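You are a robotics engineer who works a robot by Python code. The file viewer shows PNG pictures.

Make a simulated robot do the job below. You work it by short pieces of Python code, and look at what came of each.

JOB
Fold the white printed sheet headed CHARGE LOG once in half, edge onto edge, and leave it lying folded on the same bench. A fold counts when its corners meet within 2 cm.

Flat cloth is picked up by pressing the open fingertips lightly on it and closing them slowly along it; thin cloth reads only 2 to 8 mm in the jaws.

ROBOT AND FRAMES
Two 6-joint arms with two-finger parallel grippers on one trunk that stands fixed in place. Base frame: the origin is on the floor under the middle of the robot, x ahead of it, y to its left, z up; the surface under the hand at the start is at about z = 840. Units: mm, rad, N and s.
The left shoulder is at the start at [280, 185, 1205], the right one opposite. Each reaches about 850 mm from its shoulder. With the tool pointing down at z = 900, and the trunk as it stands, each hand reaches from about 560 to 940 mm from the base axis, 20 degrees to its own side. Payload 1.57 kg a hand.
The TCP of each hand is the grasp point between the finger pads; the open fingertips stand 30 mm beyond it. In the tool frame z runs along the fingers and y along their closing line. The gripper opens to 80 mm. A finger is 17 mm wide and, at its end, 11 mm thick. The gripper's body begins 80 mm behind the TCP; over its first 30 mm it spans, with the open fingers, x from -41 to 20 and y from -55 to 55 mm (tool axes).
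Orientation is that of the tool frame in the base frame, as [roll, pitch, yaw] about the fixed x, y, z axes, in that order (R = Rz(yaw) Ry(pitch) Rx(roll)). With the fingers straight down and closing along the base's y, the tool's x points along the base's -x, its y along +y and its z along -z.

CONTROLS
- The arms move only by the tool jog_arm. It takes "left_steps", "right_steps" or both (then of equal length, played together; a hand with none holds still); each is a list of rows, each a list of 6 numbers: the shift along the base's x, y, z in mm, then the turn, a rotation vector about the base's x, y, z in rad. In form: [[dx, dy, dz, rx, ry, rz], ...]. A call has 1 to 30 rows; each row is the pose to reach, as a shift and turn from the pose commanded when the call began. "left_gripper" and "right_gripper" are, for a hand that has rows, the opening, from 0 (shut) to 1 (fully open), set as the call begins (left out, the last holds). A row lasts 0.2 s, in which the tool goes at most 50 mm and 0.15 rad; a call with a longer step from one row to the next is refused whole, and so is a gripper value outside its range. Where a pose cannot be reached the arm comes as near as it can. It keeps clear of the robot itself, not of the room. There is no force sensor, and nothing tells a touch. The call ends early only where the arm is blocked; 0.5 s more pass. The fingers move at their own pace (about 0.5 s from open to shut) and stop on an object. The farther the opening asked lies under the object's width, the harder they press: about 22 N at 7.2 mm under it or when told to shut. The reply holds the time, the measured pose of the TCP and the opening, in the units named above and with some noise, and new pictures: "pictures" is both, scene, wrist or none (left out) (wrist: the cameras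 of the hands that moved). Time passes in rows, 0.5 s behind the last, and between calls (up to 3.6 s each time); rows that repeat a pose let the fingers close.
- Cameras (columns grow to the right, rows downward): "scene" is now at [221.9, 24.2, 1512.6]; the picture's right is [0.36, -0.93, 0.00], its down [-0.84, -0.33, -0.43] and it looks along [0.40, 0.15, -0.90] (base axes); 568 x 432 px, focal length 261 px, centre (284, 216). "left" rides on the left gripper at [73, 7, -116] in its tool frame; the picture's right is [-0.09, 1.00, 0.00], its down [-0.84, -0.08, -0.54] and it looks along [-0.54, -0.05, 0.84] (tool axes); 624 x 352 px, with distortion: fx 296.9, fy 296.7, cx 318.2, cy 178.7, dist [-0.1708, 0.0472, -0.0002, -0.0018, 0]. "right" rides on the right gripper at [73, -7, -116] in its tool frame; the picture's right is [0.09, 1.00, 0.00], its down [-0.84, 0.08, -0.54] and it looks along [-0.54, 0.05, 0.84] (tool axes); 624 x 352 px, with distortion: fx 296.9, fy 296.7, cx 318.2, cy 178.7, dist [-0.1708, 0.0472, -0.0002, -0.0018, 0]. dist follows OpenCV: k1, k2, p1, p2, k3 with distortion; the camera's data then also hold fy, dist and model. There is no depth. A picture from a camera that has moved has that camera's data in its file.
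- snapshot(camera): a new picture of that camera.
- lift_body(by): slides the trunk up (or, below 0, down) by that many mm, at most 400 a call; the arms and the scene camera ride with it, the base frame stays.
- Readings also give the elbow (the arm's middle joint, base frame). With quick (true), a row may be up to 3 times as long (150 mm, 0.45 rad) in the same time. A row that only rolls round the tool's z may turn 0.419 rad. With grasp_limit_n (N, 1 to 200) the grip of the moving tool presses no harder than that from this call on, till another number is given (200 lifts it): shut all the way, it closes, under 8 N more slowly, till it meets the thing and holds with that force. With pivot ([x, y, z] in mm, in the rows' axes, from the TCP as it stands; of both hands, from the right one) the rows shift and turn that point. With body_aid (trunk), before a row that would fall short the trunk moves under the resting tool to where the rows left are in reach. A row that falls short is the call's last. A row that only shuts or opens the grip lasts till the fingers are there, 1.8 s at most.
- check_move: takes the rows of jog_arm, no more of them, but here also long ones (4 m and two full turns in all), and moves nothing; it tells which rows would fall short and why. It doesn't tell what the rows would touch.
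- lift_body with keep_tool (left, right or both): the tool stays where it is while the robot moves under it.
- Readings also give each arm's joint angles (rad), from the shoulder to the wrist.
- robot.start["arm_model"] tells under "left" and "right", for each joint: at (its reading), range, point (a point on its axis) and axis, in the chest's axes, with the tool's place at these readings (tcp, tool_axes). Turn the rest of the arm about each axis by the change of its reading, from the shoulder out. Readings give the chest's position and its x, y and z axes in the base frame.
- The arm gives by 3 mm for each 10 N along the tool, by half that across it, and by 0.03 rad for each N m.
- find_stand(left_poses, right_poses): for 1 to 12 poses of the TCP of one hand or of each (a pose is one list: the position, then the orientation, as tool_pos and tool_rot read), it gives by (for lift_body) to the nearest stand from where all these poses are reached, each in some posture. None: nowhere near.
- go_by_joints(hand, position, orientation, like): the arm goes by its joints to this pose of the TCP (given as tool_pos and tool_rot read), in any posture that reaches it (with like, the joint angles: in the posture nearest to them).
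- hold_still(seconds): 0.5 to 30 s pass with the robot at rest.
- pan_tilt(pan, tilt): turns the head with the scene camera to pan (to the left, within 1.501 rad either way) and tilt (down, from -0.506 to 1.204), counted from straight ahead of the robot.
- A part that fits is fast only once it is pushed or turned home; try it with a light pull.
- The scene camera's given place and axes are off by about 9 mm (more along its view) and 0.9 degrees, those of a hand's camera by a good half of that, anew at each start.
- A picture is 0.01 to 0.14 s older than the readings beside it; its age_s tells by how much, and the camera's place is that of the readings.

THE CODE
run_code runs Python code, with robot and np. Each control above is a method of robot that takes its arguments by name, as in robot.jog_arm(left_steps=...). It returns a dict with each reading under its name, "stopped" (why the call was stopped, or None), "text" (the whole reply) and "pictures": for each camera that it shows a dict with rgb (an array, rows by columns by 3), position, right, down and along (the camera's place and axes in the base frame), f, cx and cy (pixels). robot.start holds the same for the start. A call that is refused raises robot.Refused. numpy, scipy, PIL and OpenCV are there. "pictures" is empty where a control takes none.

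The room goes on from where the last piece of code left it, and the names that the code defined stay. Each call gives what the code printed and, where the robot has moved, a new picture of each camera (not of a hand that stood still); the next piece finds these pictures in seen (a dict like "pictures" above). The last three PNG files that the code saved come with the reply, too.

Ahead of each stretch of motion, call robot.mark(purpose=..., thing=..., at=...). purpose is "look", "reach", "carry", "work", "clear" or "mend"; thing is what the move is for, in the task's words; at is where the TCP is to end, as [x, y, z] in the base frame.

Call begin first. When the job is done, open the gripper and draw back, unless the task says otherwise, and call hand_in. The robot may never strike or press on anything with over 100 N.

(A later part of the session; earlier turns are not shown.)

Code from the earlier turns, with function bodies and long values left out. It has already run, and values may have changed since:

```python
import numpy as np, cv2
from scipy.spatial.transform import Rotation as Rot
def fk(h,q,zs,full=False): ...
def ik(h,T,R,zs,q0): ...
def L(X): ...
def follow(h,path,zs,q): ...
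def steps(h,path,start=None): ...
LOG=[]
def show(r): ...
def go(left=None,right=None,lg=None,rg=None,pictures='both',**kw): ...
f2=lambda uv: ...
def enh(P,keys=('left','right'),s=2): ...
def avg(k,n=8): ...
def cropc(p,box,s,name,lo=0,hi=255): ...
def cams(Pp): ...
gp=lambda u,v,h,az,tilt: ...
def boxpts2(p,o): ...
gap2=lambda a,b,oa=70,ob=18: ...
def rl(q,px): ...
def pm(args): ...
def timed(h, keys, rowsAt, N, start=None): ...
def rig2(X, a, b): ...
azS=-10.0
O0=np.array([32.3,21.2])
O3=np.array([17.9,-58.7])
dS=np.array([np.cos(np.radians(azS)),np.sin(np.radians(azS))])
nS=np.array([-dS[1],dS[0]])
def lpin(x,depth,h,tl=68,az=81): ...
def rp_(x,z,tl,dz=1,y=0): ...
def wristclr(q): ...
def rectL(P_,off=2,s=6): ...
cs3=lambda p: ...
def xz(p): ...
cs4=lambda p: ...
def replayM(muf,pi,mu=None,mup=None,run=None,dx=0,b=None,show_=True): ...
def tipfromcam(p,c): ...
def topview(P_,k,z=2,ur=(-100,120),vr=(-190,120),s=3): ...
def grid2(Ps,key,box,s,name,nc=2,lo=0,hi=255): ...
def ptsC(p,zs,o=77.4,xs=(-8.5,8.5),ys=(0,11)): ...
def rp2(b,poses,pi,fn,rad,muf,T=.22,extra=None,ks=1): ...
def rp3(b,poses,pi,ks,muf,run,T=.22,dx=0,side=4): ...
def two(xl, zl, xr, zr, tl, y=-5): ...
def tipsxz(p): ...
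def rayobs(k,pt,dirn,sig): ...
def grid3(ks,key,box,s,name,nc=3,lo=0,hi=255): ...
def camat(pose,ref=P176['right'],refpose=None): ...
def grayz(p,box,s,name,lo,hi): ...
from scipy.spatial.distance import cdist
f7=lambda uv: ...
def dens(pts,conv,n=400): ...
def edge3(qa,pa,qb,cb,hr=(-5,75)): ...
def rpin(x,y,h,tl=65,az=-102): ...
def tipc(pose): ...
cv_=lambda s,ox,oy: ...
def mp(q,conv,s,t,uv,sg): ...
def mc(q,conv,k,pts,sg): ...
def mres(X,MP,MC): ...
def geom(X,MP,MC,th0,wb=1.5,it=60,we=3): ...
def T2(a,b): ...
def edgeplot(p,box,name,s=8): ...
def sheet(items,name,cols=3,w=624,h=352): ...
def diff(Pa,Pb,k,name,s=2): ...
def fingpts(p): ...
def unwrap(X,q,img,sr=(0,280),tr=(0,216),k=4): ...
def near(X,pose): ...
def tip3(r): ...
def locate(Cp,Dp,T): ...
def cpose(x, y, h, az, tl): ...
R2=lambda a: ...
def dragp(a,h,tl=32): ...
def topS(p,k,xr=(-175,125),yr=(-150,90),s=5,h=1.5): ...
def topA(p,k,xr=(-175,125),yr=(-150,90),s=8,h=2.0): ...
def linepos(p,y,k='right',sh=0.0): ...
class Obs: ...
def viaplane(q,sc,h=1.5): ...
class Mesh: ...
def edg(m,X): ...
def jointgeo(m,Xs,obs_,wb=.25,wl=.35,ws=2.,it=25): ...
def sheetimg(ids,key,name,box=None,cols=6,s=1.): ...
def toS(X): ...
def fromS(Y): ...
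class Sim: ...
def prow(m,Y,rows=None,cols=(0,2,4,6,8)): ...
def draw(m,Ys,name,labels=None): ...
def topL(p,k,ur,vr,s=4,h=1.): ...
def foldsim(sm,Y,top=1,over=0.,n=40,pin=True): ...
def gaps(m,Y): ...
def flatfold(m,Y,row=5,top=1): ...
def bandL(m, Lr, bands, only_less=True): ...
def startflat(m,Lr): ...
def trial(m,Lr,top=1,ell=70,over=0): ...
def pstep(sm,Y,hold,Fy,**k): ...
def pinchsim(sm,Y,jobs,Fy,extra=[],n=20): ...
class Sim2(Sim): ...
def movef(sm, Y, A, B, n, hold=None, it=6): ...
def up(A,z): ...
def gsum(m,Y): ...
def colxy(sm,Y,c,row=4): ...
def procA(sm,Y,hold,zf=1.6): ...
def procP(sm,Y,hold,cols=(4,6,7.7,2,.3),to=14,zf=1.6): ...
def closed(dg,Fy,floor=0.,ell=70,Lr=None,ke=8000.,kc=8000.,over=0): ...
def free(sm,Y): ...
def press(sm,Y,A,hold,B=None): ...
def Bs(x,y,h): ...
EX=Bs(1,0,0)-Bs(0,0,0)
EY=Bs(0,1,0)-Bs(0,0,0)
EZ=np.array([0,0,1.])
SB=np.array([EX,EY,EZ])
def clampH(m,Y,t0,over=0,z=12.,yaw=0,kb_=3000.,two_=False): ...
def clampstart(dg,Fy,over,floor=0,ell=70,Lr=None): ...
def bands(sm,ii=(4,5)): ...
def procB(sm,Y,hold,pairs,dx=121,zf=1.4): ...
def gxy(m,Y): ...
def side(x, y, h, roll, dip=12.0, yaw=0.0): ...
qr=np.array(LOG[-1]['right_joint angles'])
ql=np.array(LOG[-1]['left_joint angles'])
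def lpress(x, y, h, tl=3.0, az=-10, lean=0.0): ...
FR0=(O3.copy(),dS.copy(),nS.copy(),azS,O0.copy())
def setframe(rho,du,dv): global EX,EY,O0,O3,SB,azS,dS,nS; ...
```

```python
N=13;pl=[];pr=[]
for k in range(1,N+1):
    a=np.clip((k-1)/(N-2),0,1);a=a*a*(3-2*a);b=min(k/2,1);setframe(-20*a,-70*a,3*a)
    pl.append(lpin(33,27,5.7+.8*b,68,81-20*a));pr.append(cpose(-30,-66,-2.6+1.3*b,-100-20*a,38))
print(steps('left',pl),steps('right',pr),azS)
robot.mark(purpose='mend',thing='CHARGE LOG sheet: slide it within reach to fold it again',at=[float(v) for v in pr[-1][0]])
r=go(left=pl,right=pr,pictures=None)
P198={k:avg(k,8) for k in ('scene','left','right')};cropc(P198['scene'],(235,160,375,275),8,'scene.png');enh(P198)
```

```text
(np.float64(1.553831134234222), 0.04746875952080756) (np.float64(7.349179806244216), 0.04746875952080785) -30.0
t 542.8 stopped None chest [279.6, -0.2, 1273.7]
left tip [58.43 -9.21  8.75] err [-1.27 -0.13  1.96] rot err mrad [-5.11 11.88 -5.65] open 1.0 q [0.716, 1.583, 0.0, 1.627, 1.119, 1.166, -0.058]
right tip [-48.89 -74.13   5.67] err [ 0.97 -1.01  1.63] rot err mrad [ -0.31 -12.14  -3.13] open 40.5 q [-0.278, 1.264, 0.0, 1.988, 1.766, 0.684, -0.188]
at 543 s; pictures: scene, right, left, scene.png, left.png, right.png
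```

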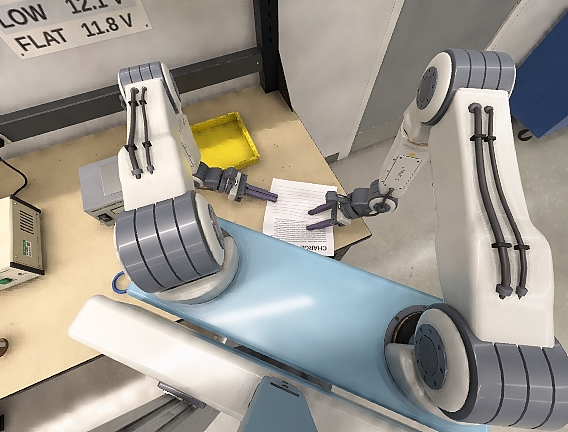

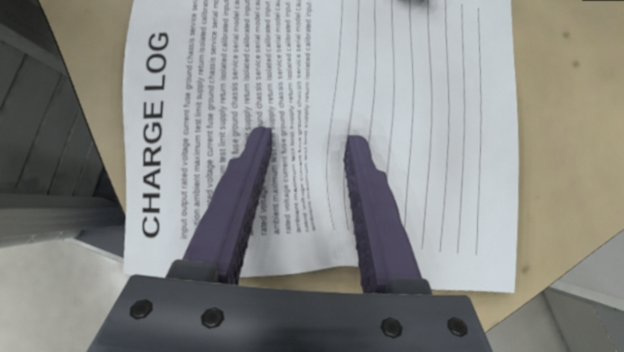

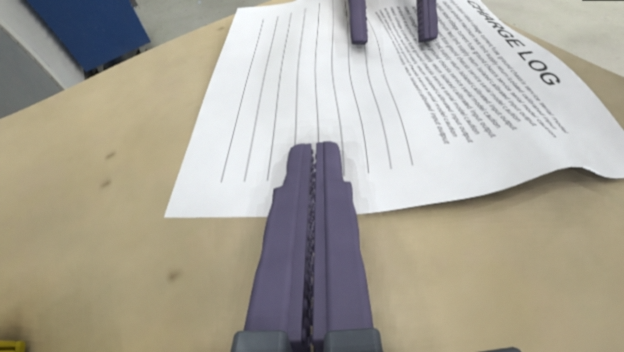

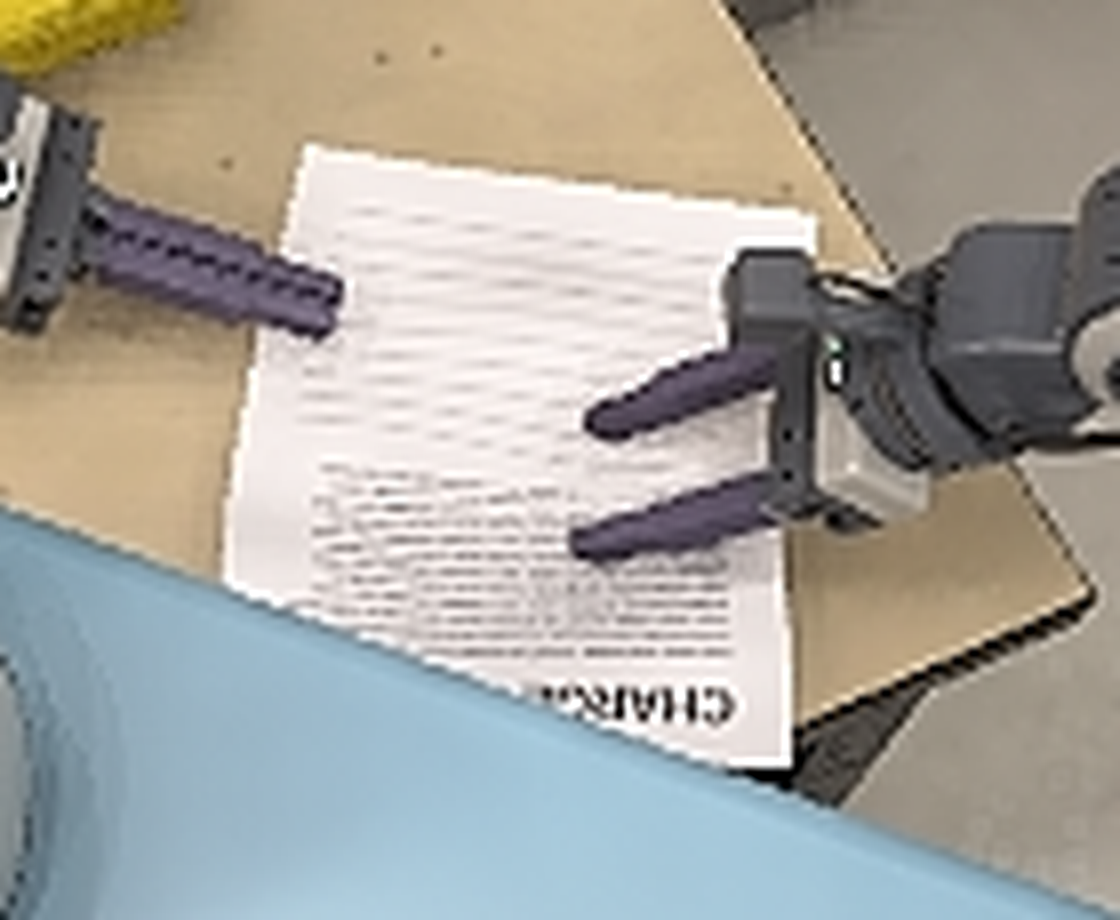

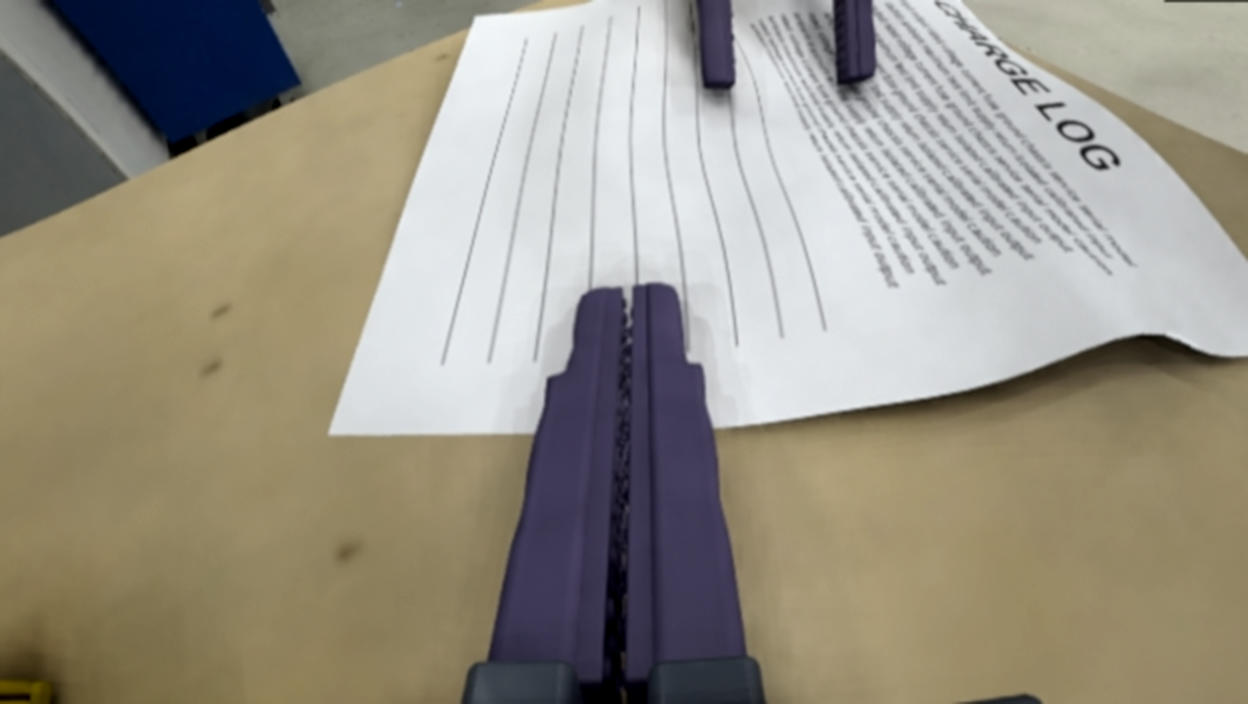

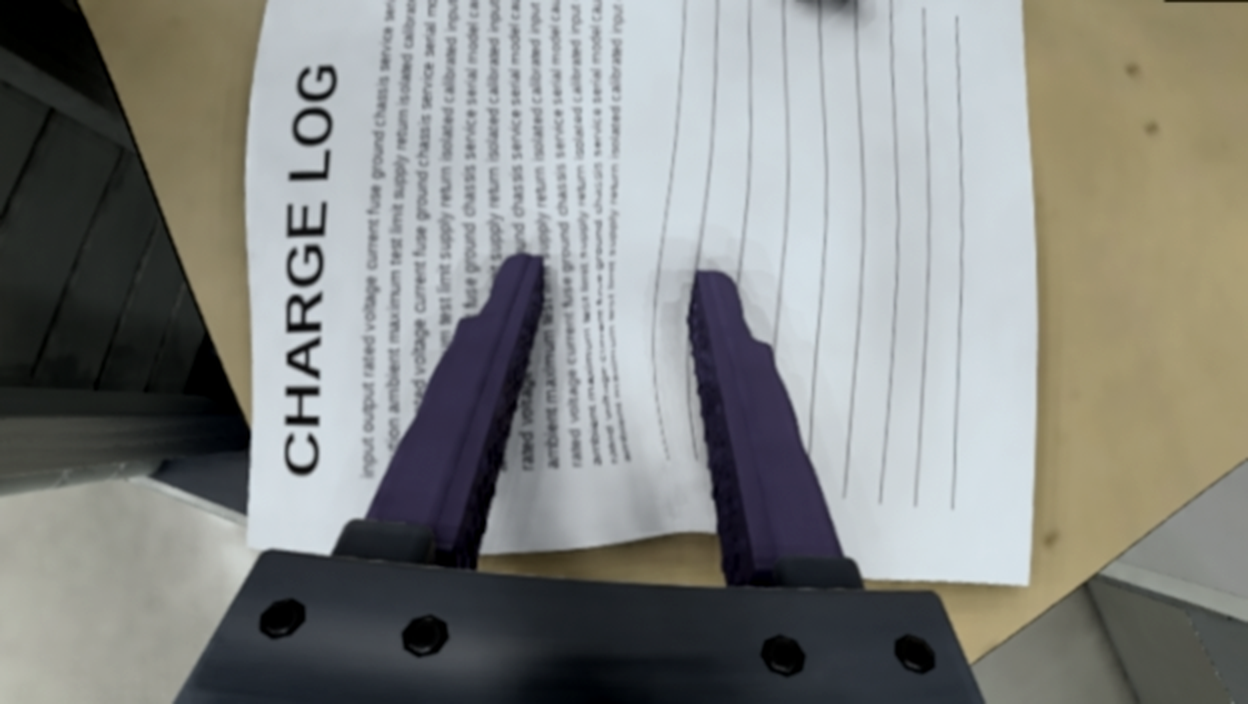

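```python
ks=[cpose(-30,-92,20,-120,41),cpose(-36,-146,50,-118,54),side(-80,-168,88,-75,14,-10)]
pr=timed('right',ks,[3,7,21],21);print(steps('right',pr))
qr=np.array(LOG[-1]['right_joint angles']);print([np.round(q,2).tolist() for q,e in follow('right',pr,1273.7,qr)[::4]])
robot.mark(purpose='reach',thing='near right corner of the CHARGE LOG sheet',at=[float(v) for v in pr[-1][0]])
r=go(right=pr,pictures=None)
def look(n=8,box=(235,150,375,265)):
    Pn={k:avg(k,n) for k in ('scene','left','right')};cropc(Pn['scene'],box,8,'scene.png');enh(Pn);return Pn
s8=cv_(8,235,150)
P199=look()
```

```text
(np.float64(19.89721271328869), 0.16327903467351482)
[[-0.25, 1.25, 0.0, 2.0, 1.73, 0.68, -0.17], [-0.02, 1.23, 0.0, 1.99, 1.42, 0.8, -0.09], [0.16, 1.3, 0.0, 1.87, 1.15, 1.03, -0.09], [0.24, 1.37, 0.0, 1.77, 1.04, 1.19, -0.32], [0.28, 1.42, 0.0, 1.71, 0.96, 1.3, -0.72], [0.28, 1.44, 0.0, 1.7, 0.89, 1.33, -1.31]]
Traceback (most recent call last):
  File "code627", line 5, in <module>
    r=go(right=pr,pictures=None)
  File "code11", line 18, in go
    r=robot.jog_arm(**a,**kw)
Refused: row 20 steps farther than a row can; nothing moved
at 543 s; pictures: scene
```

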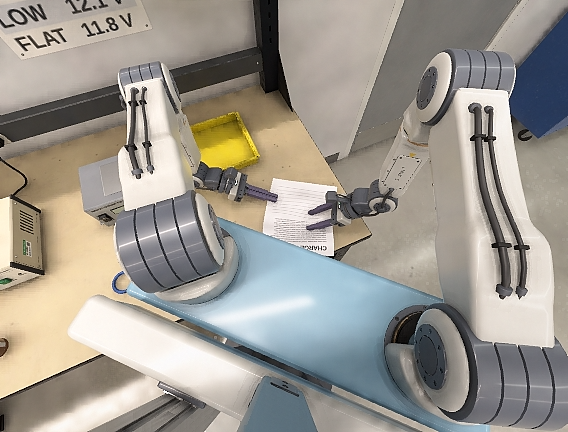

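```python
ks=[cpose(-30,-92,20,-120,41),side(-36,-146,56,-10,38,0),side(-66,-166,80,-52,21,-7),side(-79,-168,87,-73,14.5,-10),side(-80,-168,88,-75,14,-10)]
pr=timed('right',ks,[3,7,14,18,19],19);print(steps('right',pr))
def look(n=8,box=(235,150,375,265)):
    Pn={k:avg(k,n) for k in ('scene','left','right')};cropc(Pn['scene'],box,8,'scene.png');enh(Pn);return Pn
s8=cv_(8,235,150)
if steps('right',pr)[1]<.149:
    robot.mark(purpose='reach',thing='near right corner of the CHARGE LOG sheet',at=[float(v) for v in pr[-1][0]])
    r=go(right=pr,pictures=None);P199=look()
```

```text
(np.float64(20.719901352778543), 0.13867015046326614)
t 547.1 stopped None chest [279.3, 0.0, 1274.7]
left tip [58.66 -9.16  8.78] err [-1.06 -0.05  1.96] rot err mrad [-6.17 12.03 -4.73] open 1.0 q [0.716, 1.583, 0.0, 1.628, 1.121, 1.166, -0.059]
right tip [-148.88 -142.06   86.89] err [-1.14  0.15 -1.26] rot err mrad [ 3.64 -4.71 -2.49] open 40.9 q [0.281, 1.45, 0.0, 1.689, 0.887, 1.335, -1.311]
at 547 s; pictures: scene, right, scene.png, left.png, right.png
```

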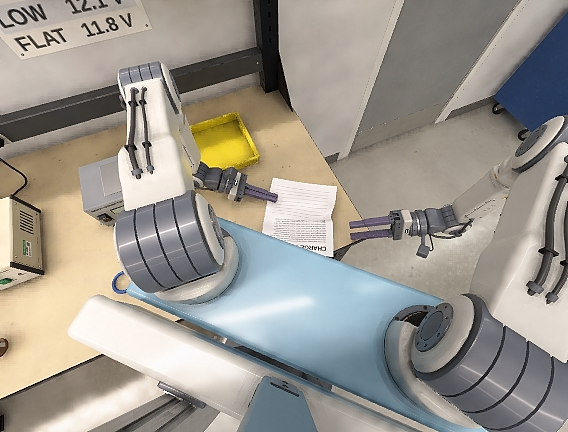

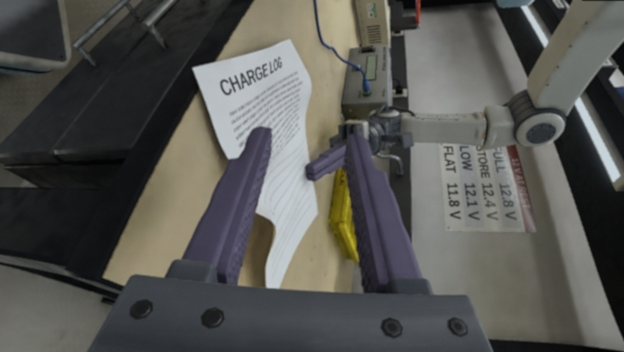

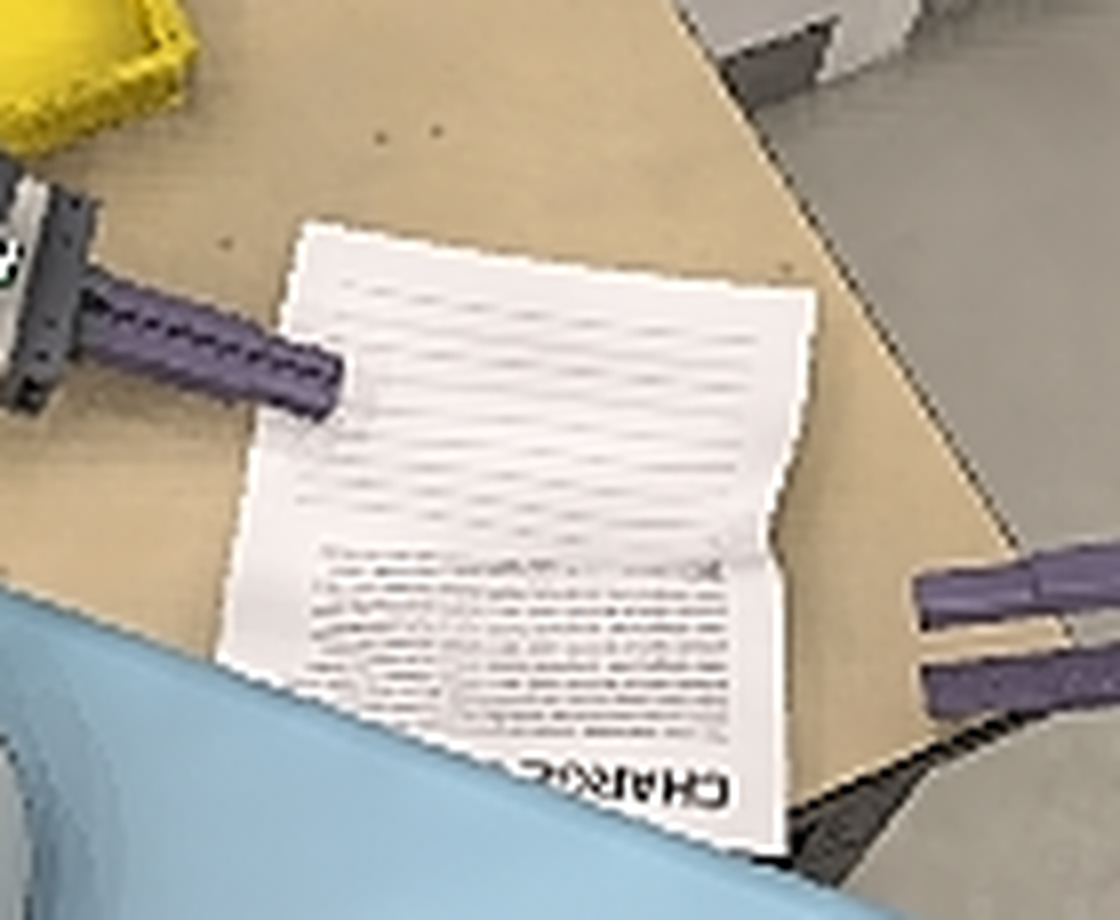

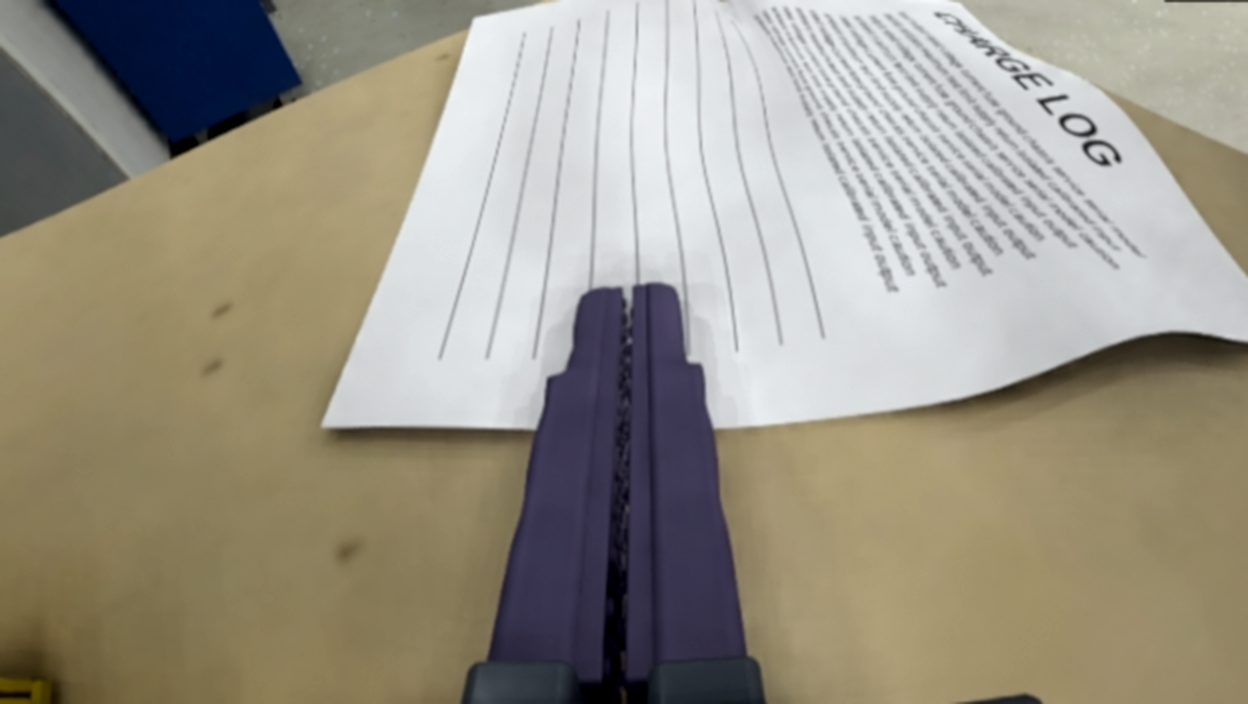

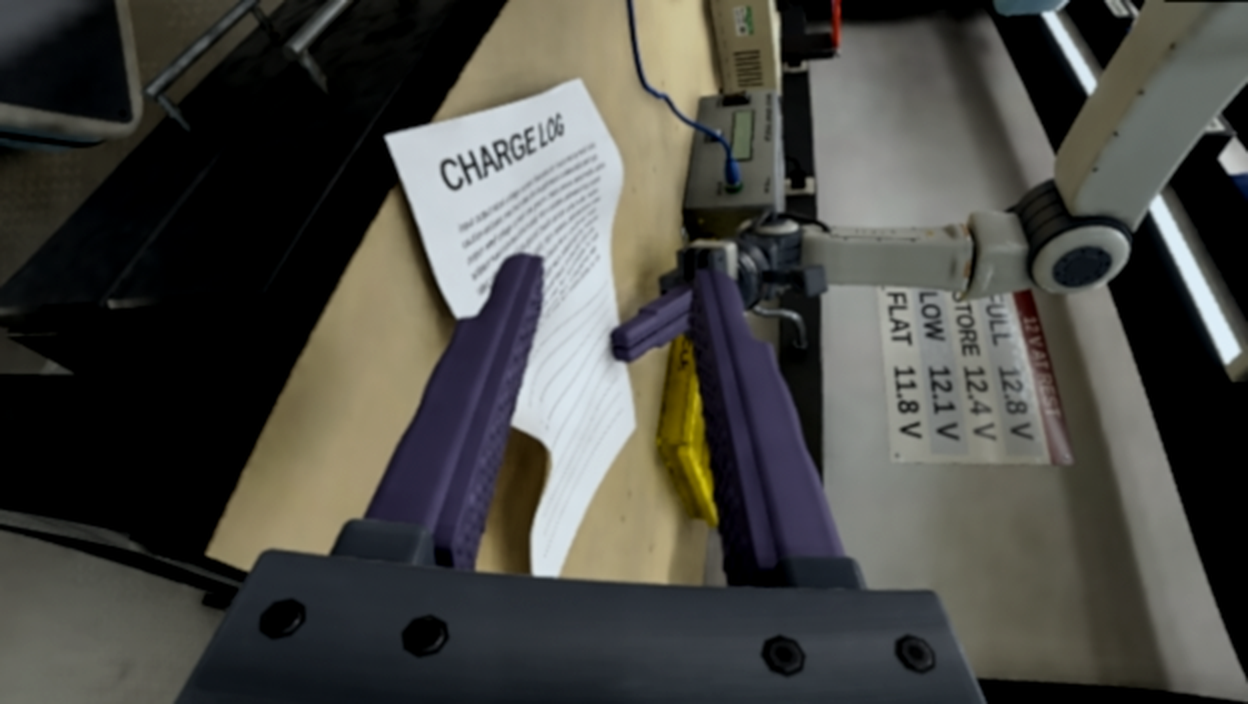

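```python
cropc(P199['right'],(170,30,350,300),5,'a.png',20,220)
cropc(P199['scene'],(305,175,365,270),12,'b.png',60,255)
qL,qR,qS=cams(P199)
print('C',T2((qR,f2((385,135))),(qS,s8((790,857)))))
print('A',T2((qL,f2((321,428))),(qS,s8((305,222)))),T2((qL,f2((321,428))),(qR,f2((636,426)))))
print('B',T2((qL,f2((474,17))),(qS,s8((817,292)))))
def onh(q,uv,h): o,d=rl(q,uv);return xz(o+d*(h-o[2])/d[2])
print('bench edge',[onh(qR,f2(p),0) for p in ((207,553),(300,345),(385,200),(440,110),(500,12))],[onh(qS,s8(p),0) for p in ((790,808),(930,742),(1016,545),(800,200))])
print(O3,[xz(np.array(p)) for p in ((-167,-230,0),(-167,-100,0),(30,-230,0))])
```

```text
C ([-131.8, -143.8, 0.7], 0.7)
A ([113.2, 75.0, 3.5], 0.1) ([113.4, 74.5, 2.2], 0.5)
B ([103.4, -139.2, 12.3], 0.5)
bench edge [array([ -45. , -254.8,    0. ]), array([ -78.7, -204.6,    0. ]), array([-109.8, -150.8,    0. ]), array([-137.5, -104.7,    0. ]), array([-181.5,  -35.3,    0. ])] [array([-113.5, -143. ,    0. ]), array([ -80.2, -193.9,    0. ]), array([   6.8, -225.1,    0. ]), array([ 156.8, -131.6,    0. ])]
[  5.44 -36.73] [array([ -52.7, -253.6,    0. ]), array([-117.7, -141. ,    0. ]), array([ 117.9, -155.1,    0. ])]
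at 547 s; pictures: a.png, b.png
```

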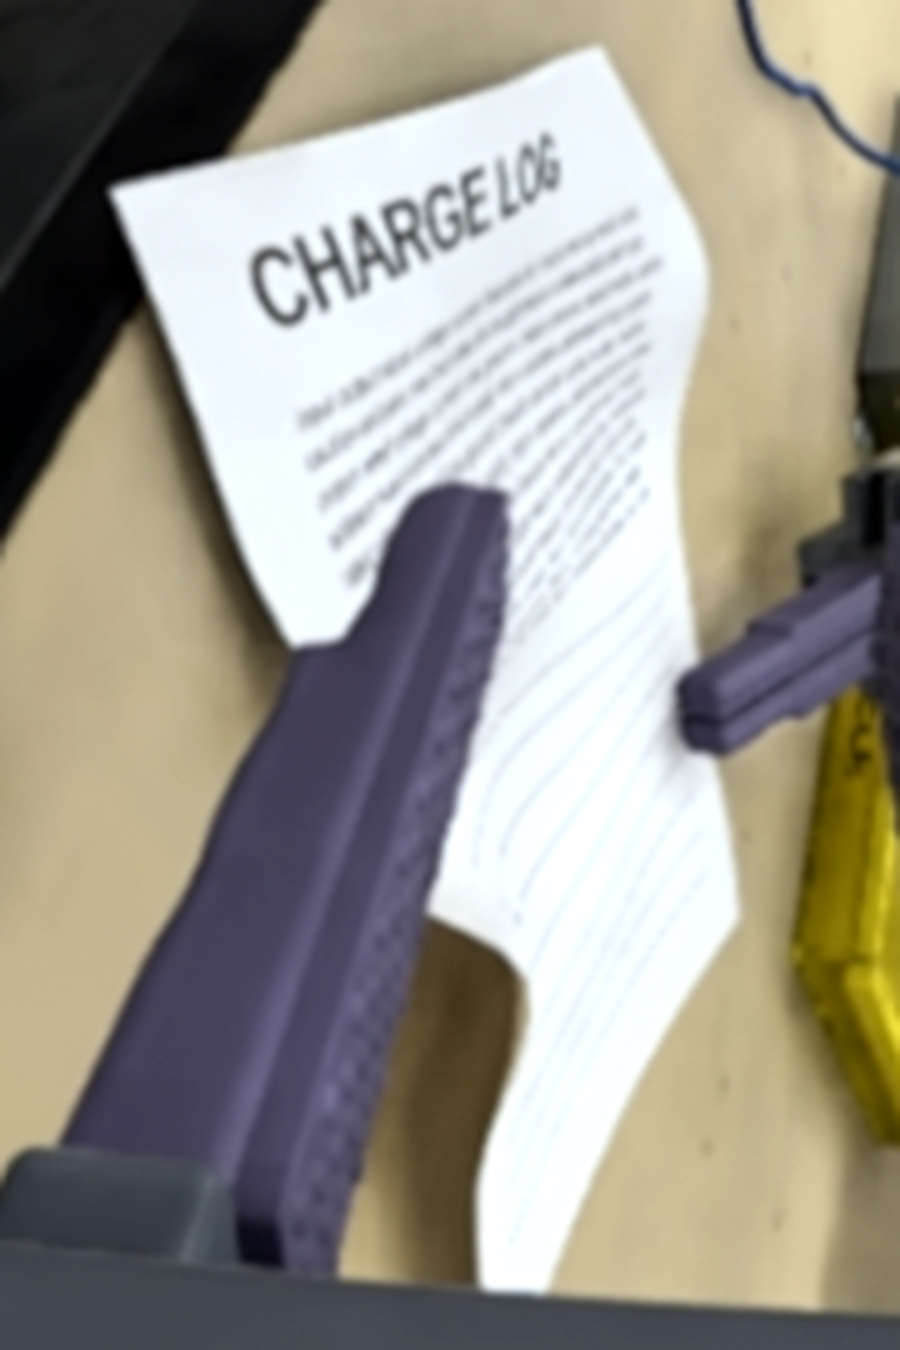

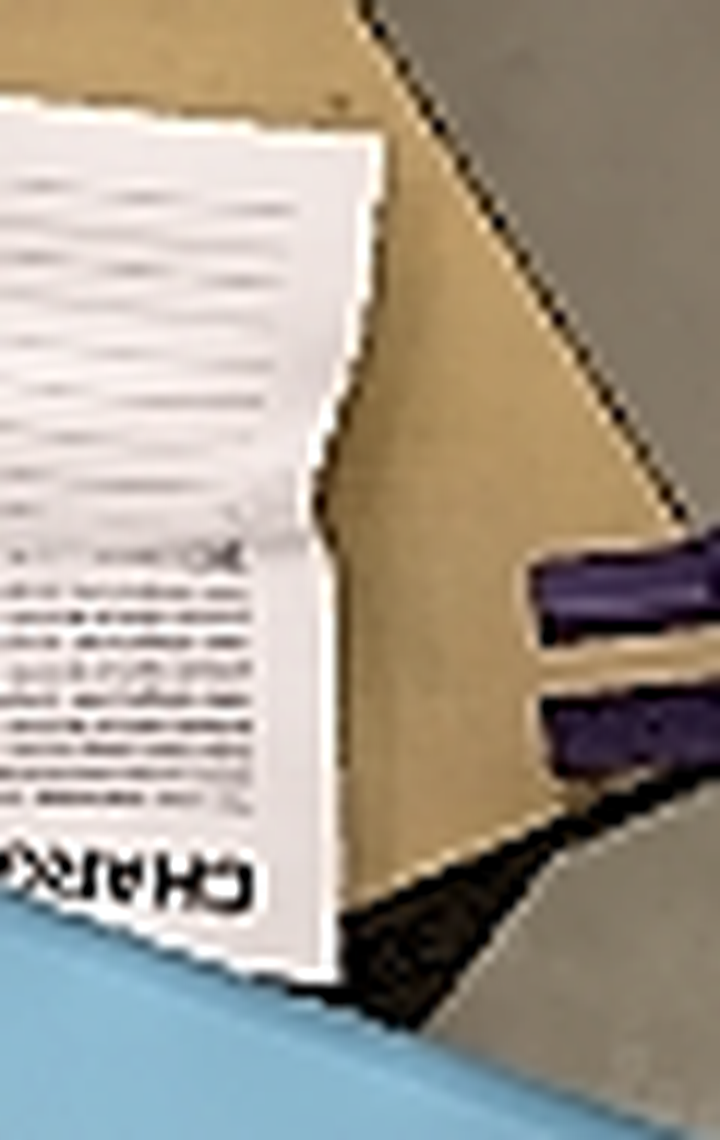

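```python
ca=cv_(5,170,30);cb=cv_(12,305,175)
ptsR=[ca(p) for p in ((150,282),(200,420),(250,560),(290,642),(428,912),(470,930),(505,955),(525,990),(524,1040),(500,1100),(480,1170),(476,1230),(482,1288))]
cS=np.array([cb(p) for p in ((385,133),(385,220),(378,300),(362,380),(338,430),(318,480),(314,512),(325,540),(335,570),(338,700),(340,850),(343,980))])
tt=np.linspace(0,len(cS)-1,600);cSd=np.c_[np.interp(tt,range(len(cS)),cS[:,0]),np.interp(tt,range(len(cS)),cS[:,1])]
for p,o in zip(ptsR,edge3(qR,ptsR,qS,cSd)): print(np.round(p),o)
```

```text
[200.  86.] [[-117.7, -141.8, 2.0]]
[210. 114.] [[-97.1, -139.8, 3.5]]
[220. 142.] [[-75.0, -138.0, 5.0]]
[228. 158.] [[-61.1, -136.5, 7.5]]
[255. 212.] [[-7.4, -126.4, 14.3]]
[264. 216.] [[-4.0, -126.3, 21.5]]
[271. 221.] [[0.0, -127.4, 27.8]]
[275. 228.] [[5.5, -129.6, 31.2]]
[274. 238.] [[14.0, -132.4, 30.5]]
[270. 250.] [[25.2, -135.2, 24.7]]
[266. 264.] [[39.6, -137.7, 18.8]]
[265. 276.] [[53.0, -139.1, 15.5]]
[266. 287.] [[67.2, -139.7, 13.8]]
at 547 s; pictures: none, as the robot has not moved
```

```python
ks=[side(-25,-161,62,-86,15.5,-3),side(12,-144,44,-90,16,0),side(14,-116,43,-90,16,0),side(12,-99,46,-90,16,0),side(-8,-92,54,-89,16,0),side(-55,-94,57,-86,15,0),side(-92,-98,62,-83,14,0),side(-95,-98,62.5,-83,14,0)]
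pr=timed('right',ks,[3,6,8,10,13,17,21,22],22);print(steps('right',pr))
def lowest(p,o):
    X=boxpts2(p,o);Y_=np.array([L(x) for x in X]);on=(Y_[:,0]>-175)&(Y_[:,1]>-238);return Y_[on,2].min()
print([round(lowest(p,60),1) for p in pr])
if steps('right',pr)[1]<.149:
    robot.mark(purpose='reach',thing='near right corner of the CHARGE LOG sheet',at=[float(v) for v in pr[-1][0]])
    r=go(right=pr,rg=.75,pictures=None);P200=look()
```

```text
(np.float64(21.254021625769944), 0.08324364692879814)
[np.float64(37.6), np.float64(29.2), np.float64(21.9), np.float64(14.6), np.float64(8.0), np.float64(4.6), np.float64(3.9), np.float64(3.6), np.float64(4.6), np.float64(6.6), np.float64(9.2), np.float64(12.4), np.float64(14.4), np.float64(15.2), np.float64(15.7), np.float64(16.2), np.float64(16.8), np.float64(17.8), np.float64(19.1), np.float64(20.4), np.float64(21.3), np.float64(21.8)]
t 551.8 stopped None chest [279.2, 0.1, 1274.7]
left tip [58.8  -8.86  8.75] err [-0.93  0.24  1.96] rot err mrad [-5.29 11.56 -4.72] open 1.0 q [0.717, 1.583, 0.0, 1.628, 1.119, 1.166, -0.058]
right tip [-125.93  -74.     62.24] err [-0.06  0.02 -0.46] rot err mrad [ 3.47 -7.45  3.55] open 60.1 q [0.173, 1.527, 0.0, 1.883, 1.239, 1.236, -1.714]
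at 552 s; pictures: scene, right, scene.png, left.png, right.png
```

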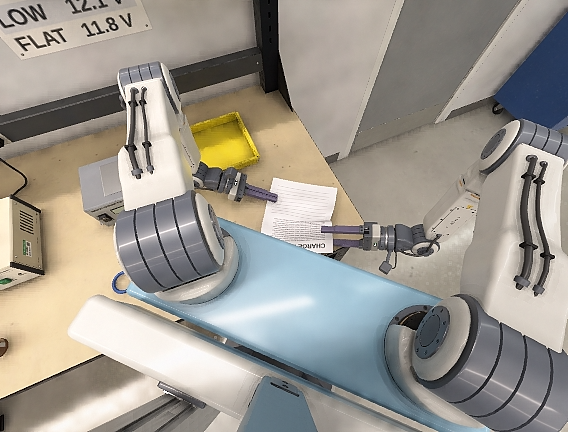

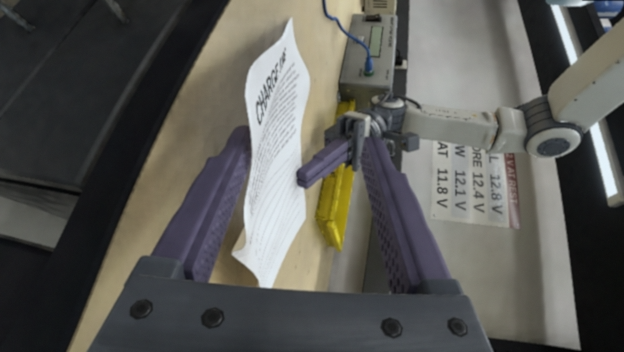

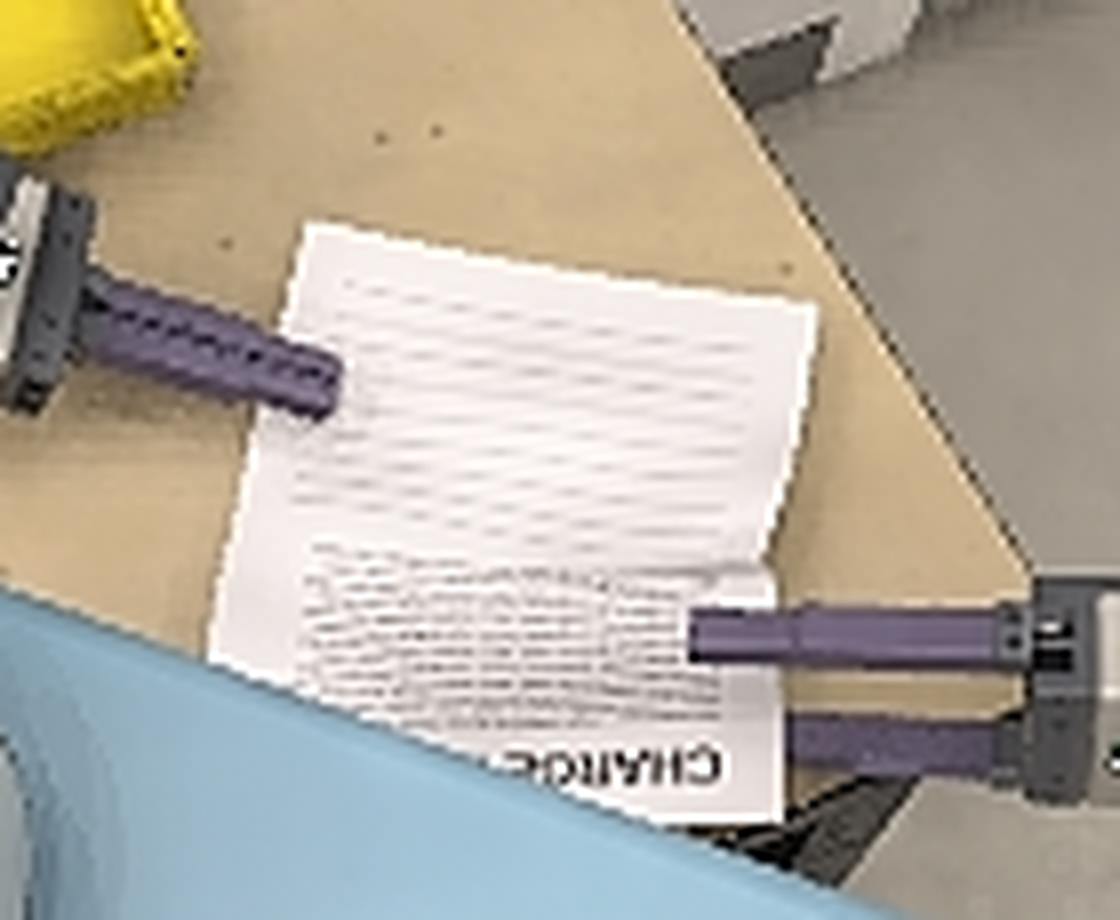

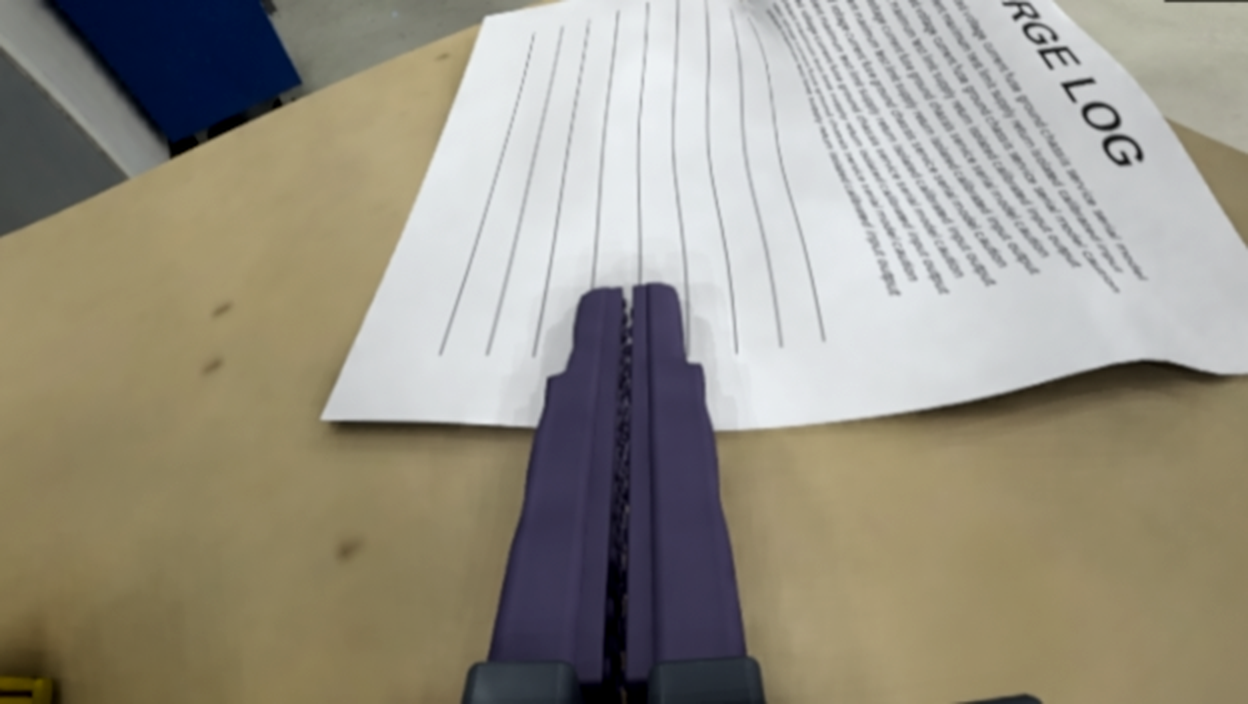

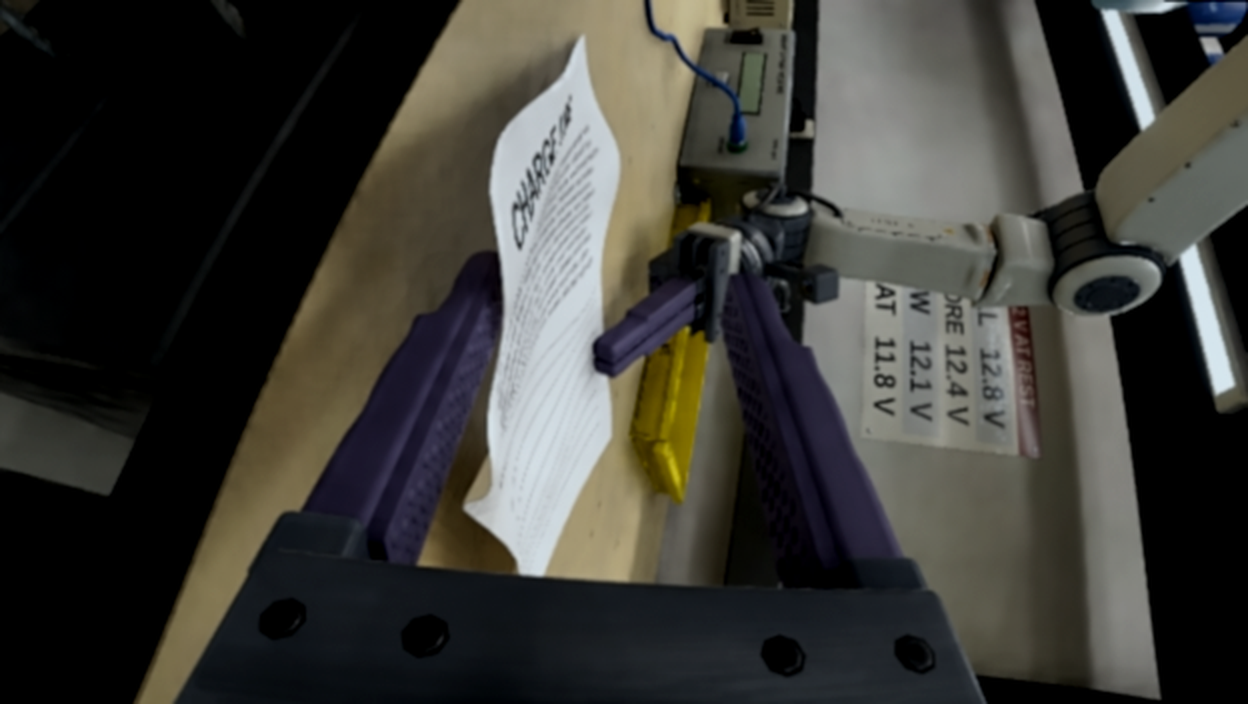

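```python
qL,qR,qS=cams(P200)
for p in ((492,165),(495,145),(490,185)): print('C',T2((qR,f2(p)),(qS,s8((785,823)))))
print('A',T2((qL,f2((321,419))),(qS,s8((306,222)))))
print('B',T2((qL,f2((485,16))),(qS,s8((819,306)))))
cS=np.array([s8(p) for p in ((819,306),(805,410),(790,480),(770,545),(762,563),(776,572),(780,640),(785,720),(785,823),(720,826),(660,826))])
tt=np.linspace(0,len(cS)-1,600);cSd=np.c_[np.interp(tt,range(len(cS)),cS[:,0]),np.interp(tt,range(len(cS)),cS[:,1])]
pts=[(520,562),(500,535),(466,508),(492,480),(488,430),(497,360),(502,290),(495,230),(490,190),(497,140),(520,112),(560,78)]
for p,o in zip(pts,edge3(qR,[f2(p) for p in pts],qS,cSd)): print(p,o)
cropc(P200['right'],(200,10,330,290),5,'a.png',20,220)
```

```text
C ([-136.2, -133.8, 46.8], 1.0)
C ([-138.5, -133.4, 48.4], 2.8)
C ([-133.8, -134.3, 45.5], 0.8)
A ([111.7, 74.2, 6.2], 0.1)
B ([98.2, -140.6, 11.0], 0.1)
(520, 562) [[-0.6, -128.6, 31.0]]
(500, 535) [[-11.4, -127.2, 24.8]]
(466, 508) [[-19.3, -124.9, 12.5], [-25.4, -129.8, 16.2]]
(492, 480) [[-39.7, -128.7, 27.8]]
(488, 430) [[-62.0, -130.8, 31.5]]
(497, 360) [[-87.4, -132.2, 39.2]]
(502, 290) [[-107.6, -132.6, 44.0]]
(495, 230) [[-122.7, -133.6, 45.0]]
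(490, 190) [[-131.9, -134.2, 45.5]]
(497, 140) [[-136.3, -107.3, 35.0]]
(520, 112) [[-140.3, -91.8, 35.0]]
(560, 78) []
at 552 s; pictures: a.png
```

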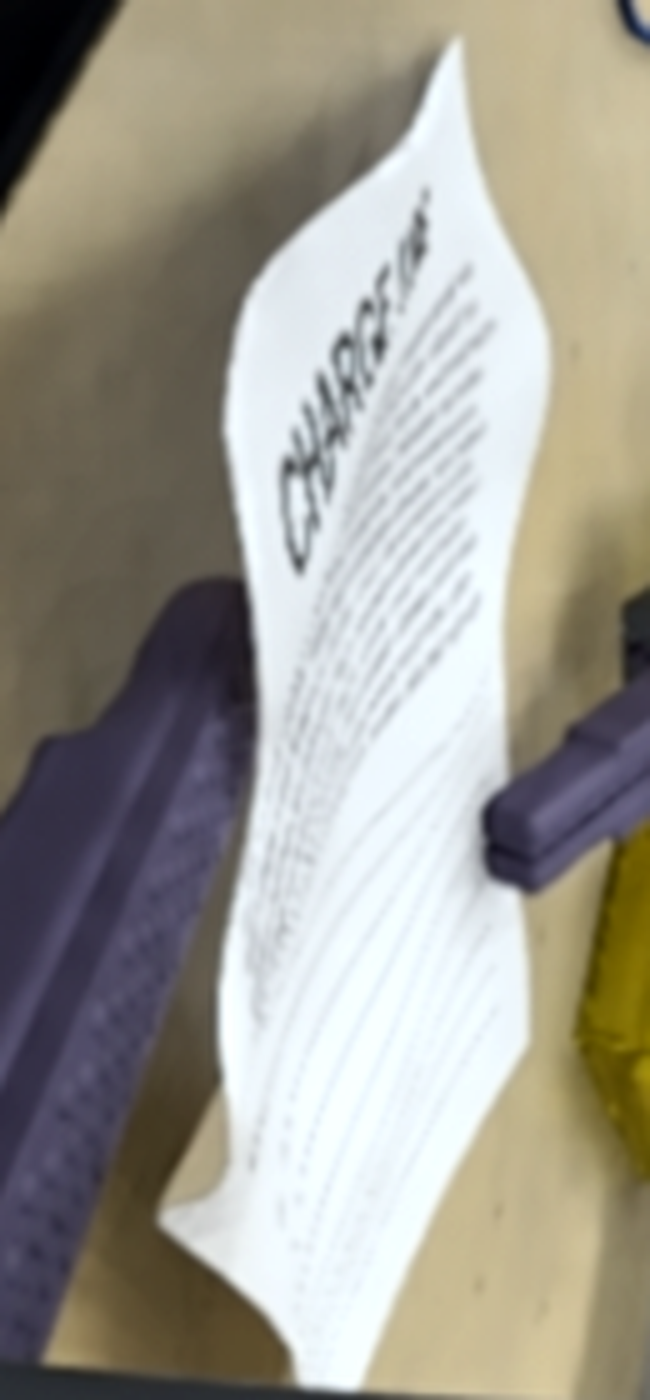

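```python
robot.mark(purpose='reach',thing='near right corner of the CHARGE LOG sheet',at=[float(v) for v in side(-119,-100,42,-85,14)[0]])
pr=timed('right',[side(-102,-99,53,-84,14),side(-118,-100,48,-85,14)],[1,4],4)
r=go(right=pr,rg=.3,pictures=None)
pr=timed('right',[side(-119,-100,42,-85,14)],[3],5)
r=go(right=pr,rg=0.,pictures=None,grasp_limit_n=14);P201=look()
```

```text
t 553.2 stopped None chest [279.2, 0.1, 1274.7]
left tip [58.8  -8.86  8.75] err [-0.93  0.24  1.96] rot err mrad [-5.29 11.56 -4.72] open 1.0 q [0.717, 1.583, 0.0, 1.628, 1.119, 1.166, -0.058]
right tip [-147.82  -64.05   48.43] err [-1.03  0.24  0.34] rot err mrad [ 2.76 -1.28  1.57] open 23.8 q [0.215, 1.576, 0.0, 1.901, 1.223, 1.199, -1.806]
t 554.3 stopped None chest [279.2, 0.1, 1274.7]
left tip [58.8  -8.86  8.75] err [-0.93  0.24  1.96] rot err mrad [-5.29 11.56 -4.72] open 1.0 q [0.717, 1.583, 0.0, 1.628, 1.119, 1.166, -0.058]
right tip [-148.48  -63.29   42.73] err [-0.83  0.5   0.64] rot err mrad [ 2.76 -1.28  1.57] open 1.7 q [0.216, 1.597, 0.0, 1.883, 1.223, 1.197, -1.81]
at 554 s; pictures: scene, right, scene.png, left.png, right.png
```

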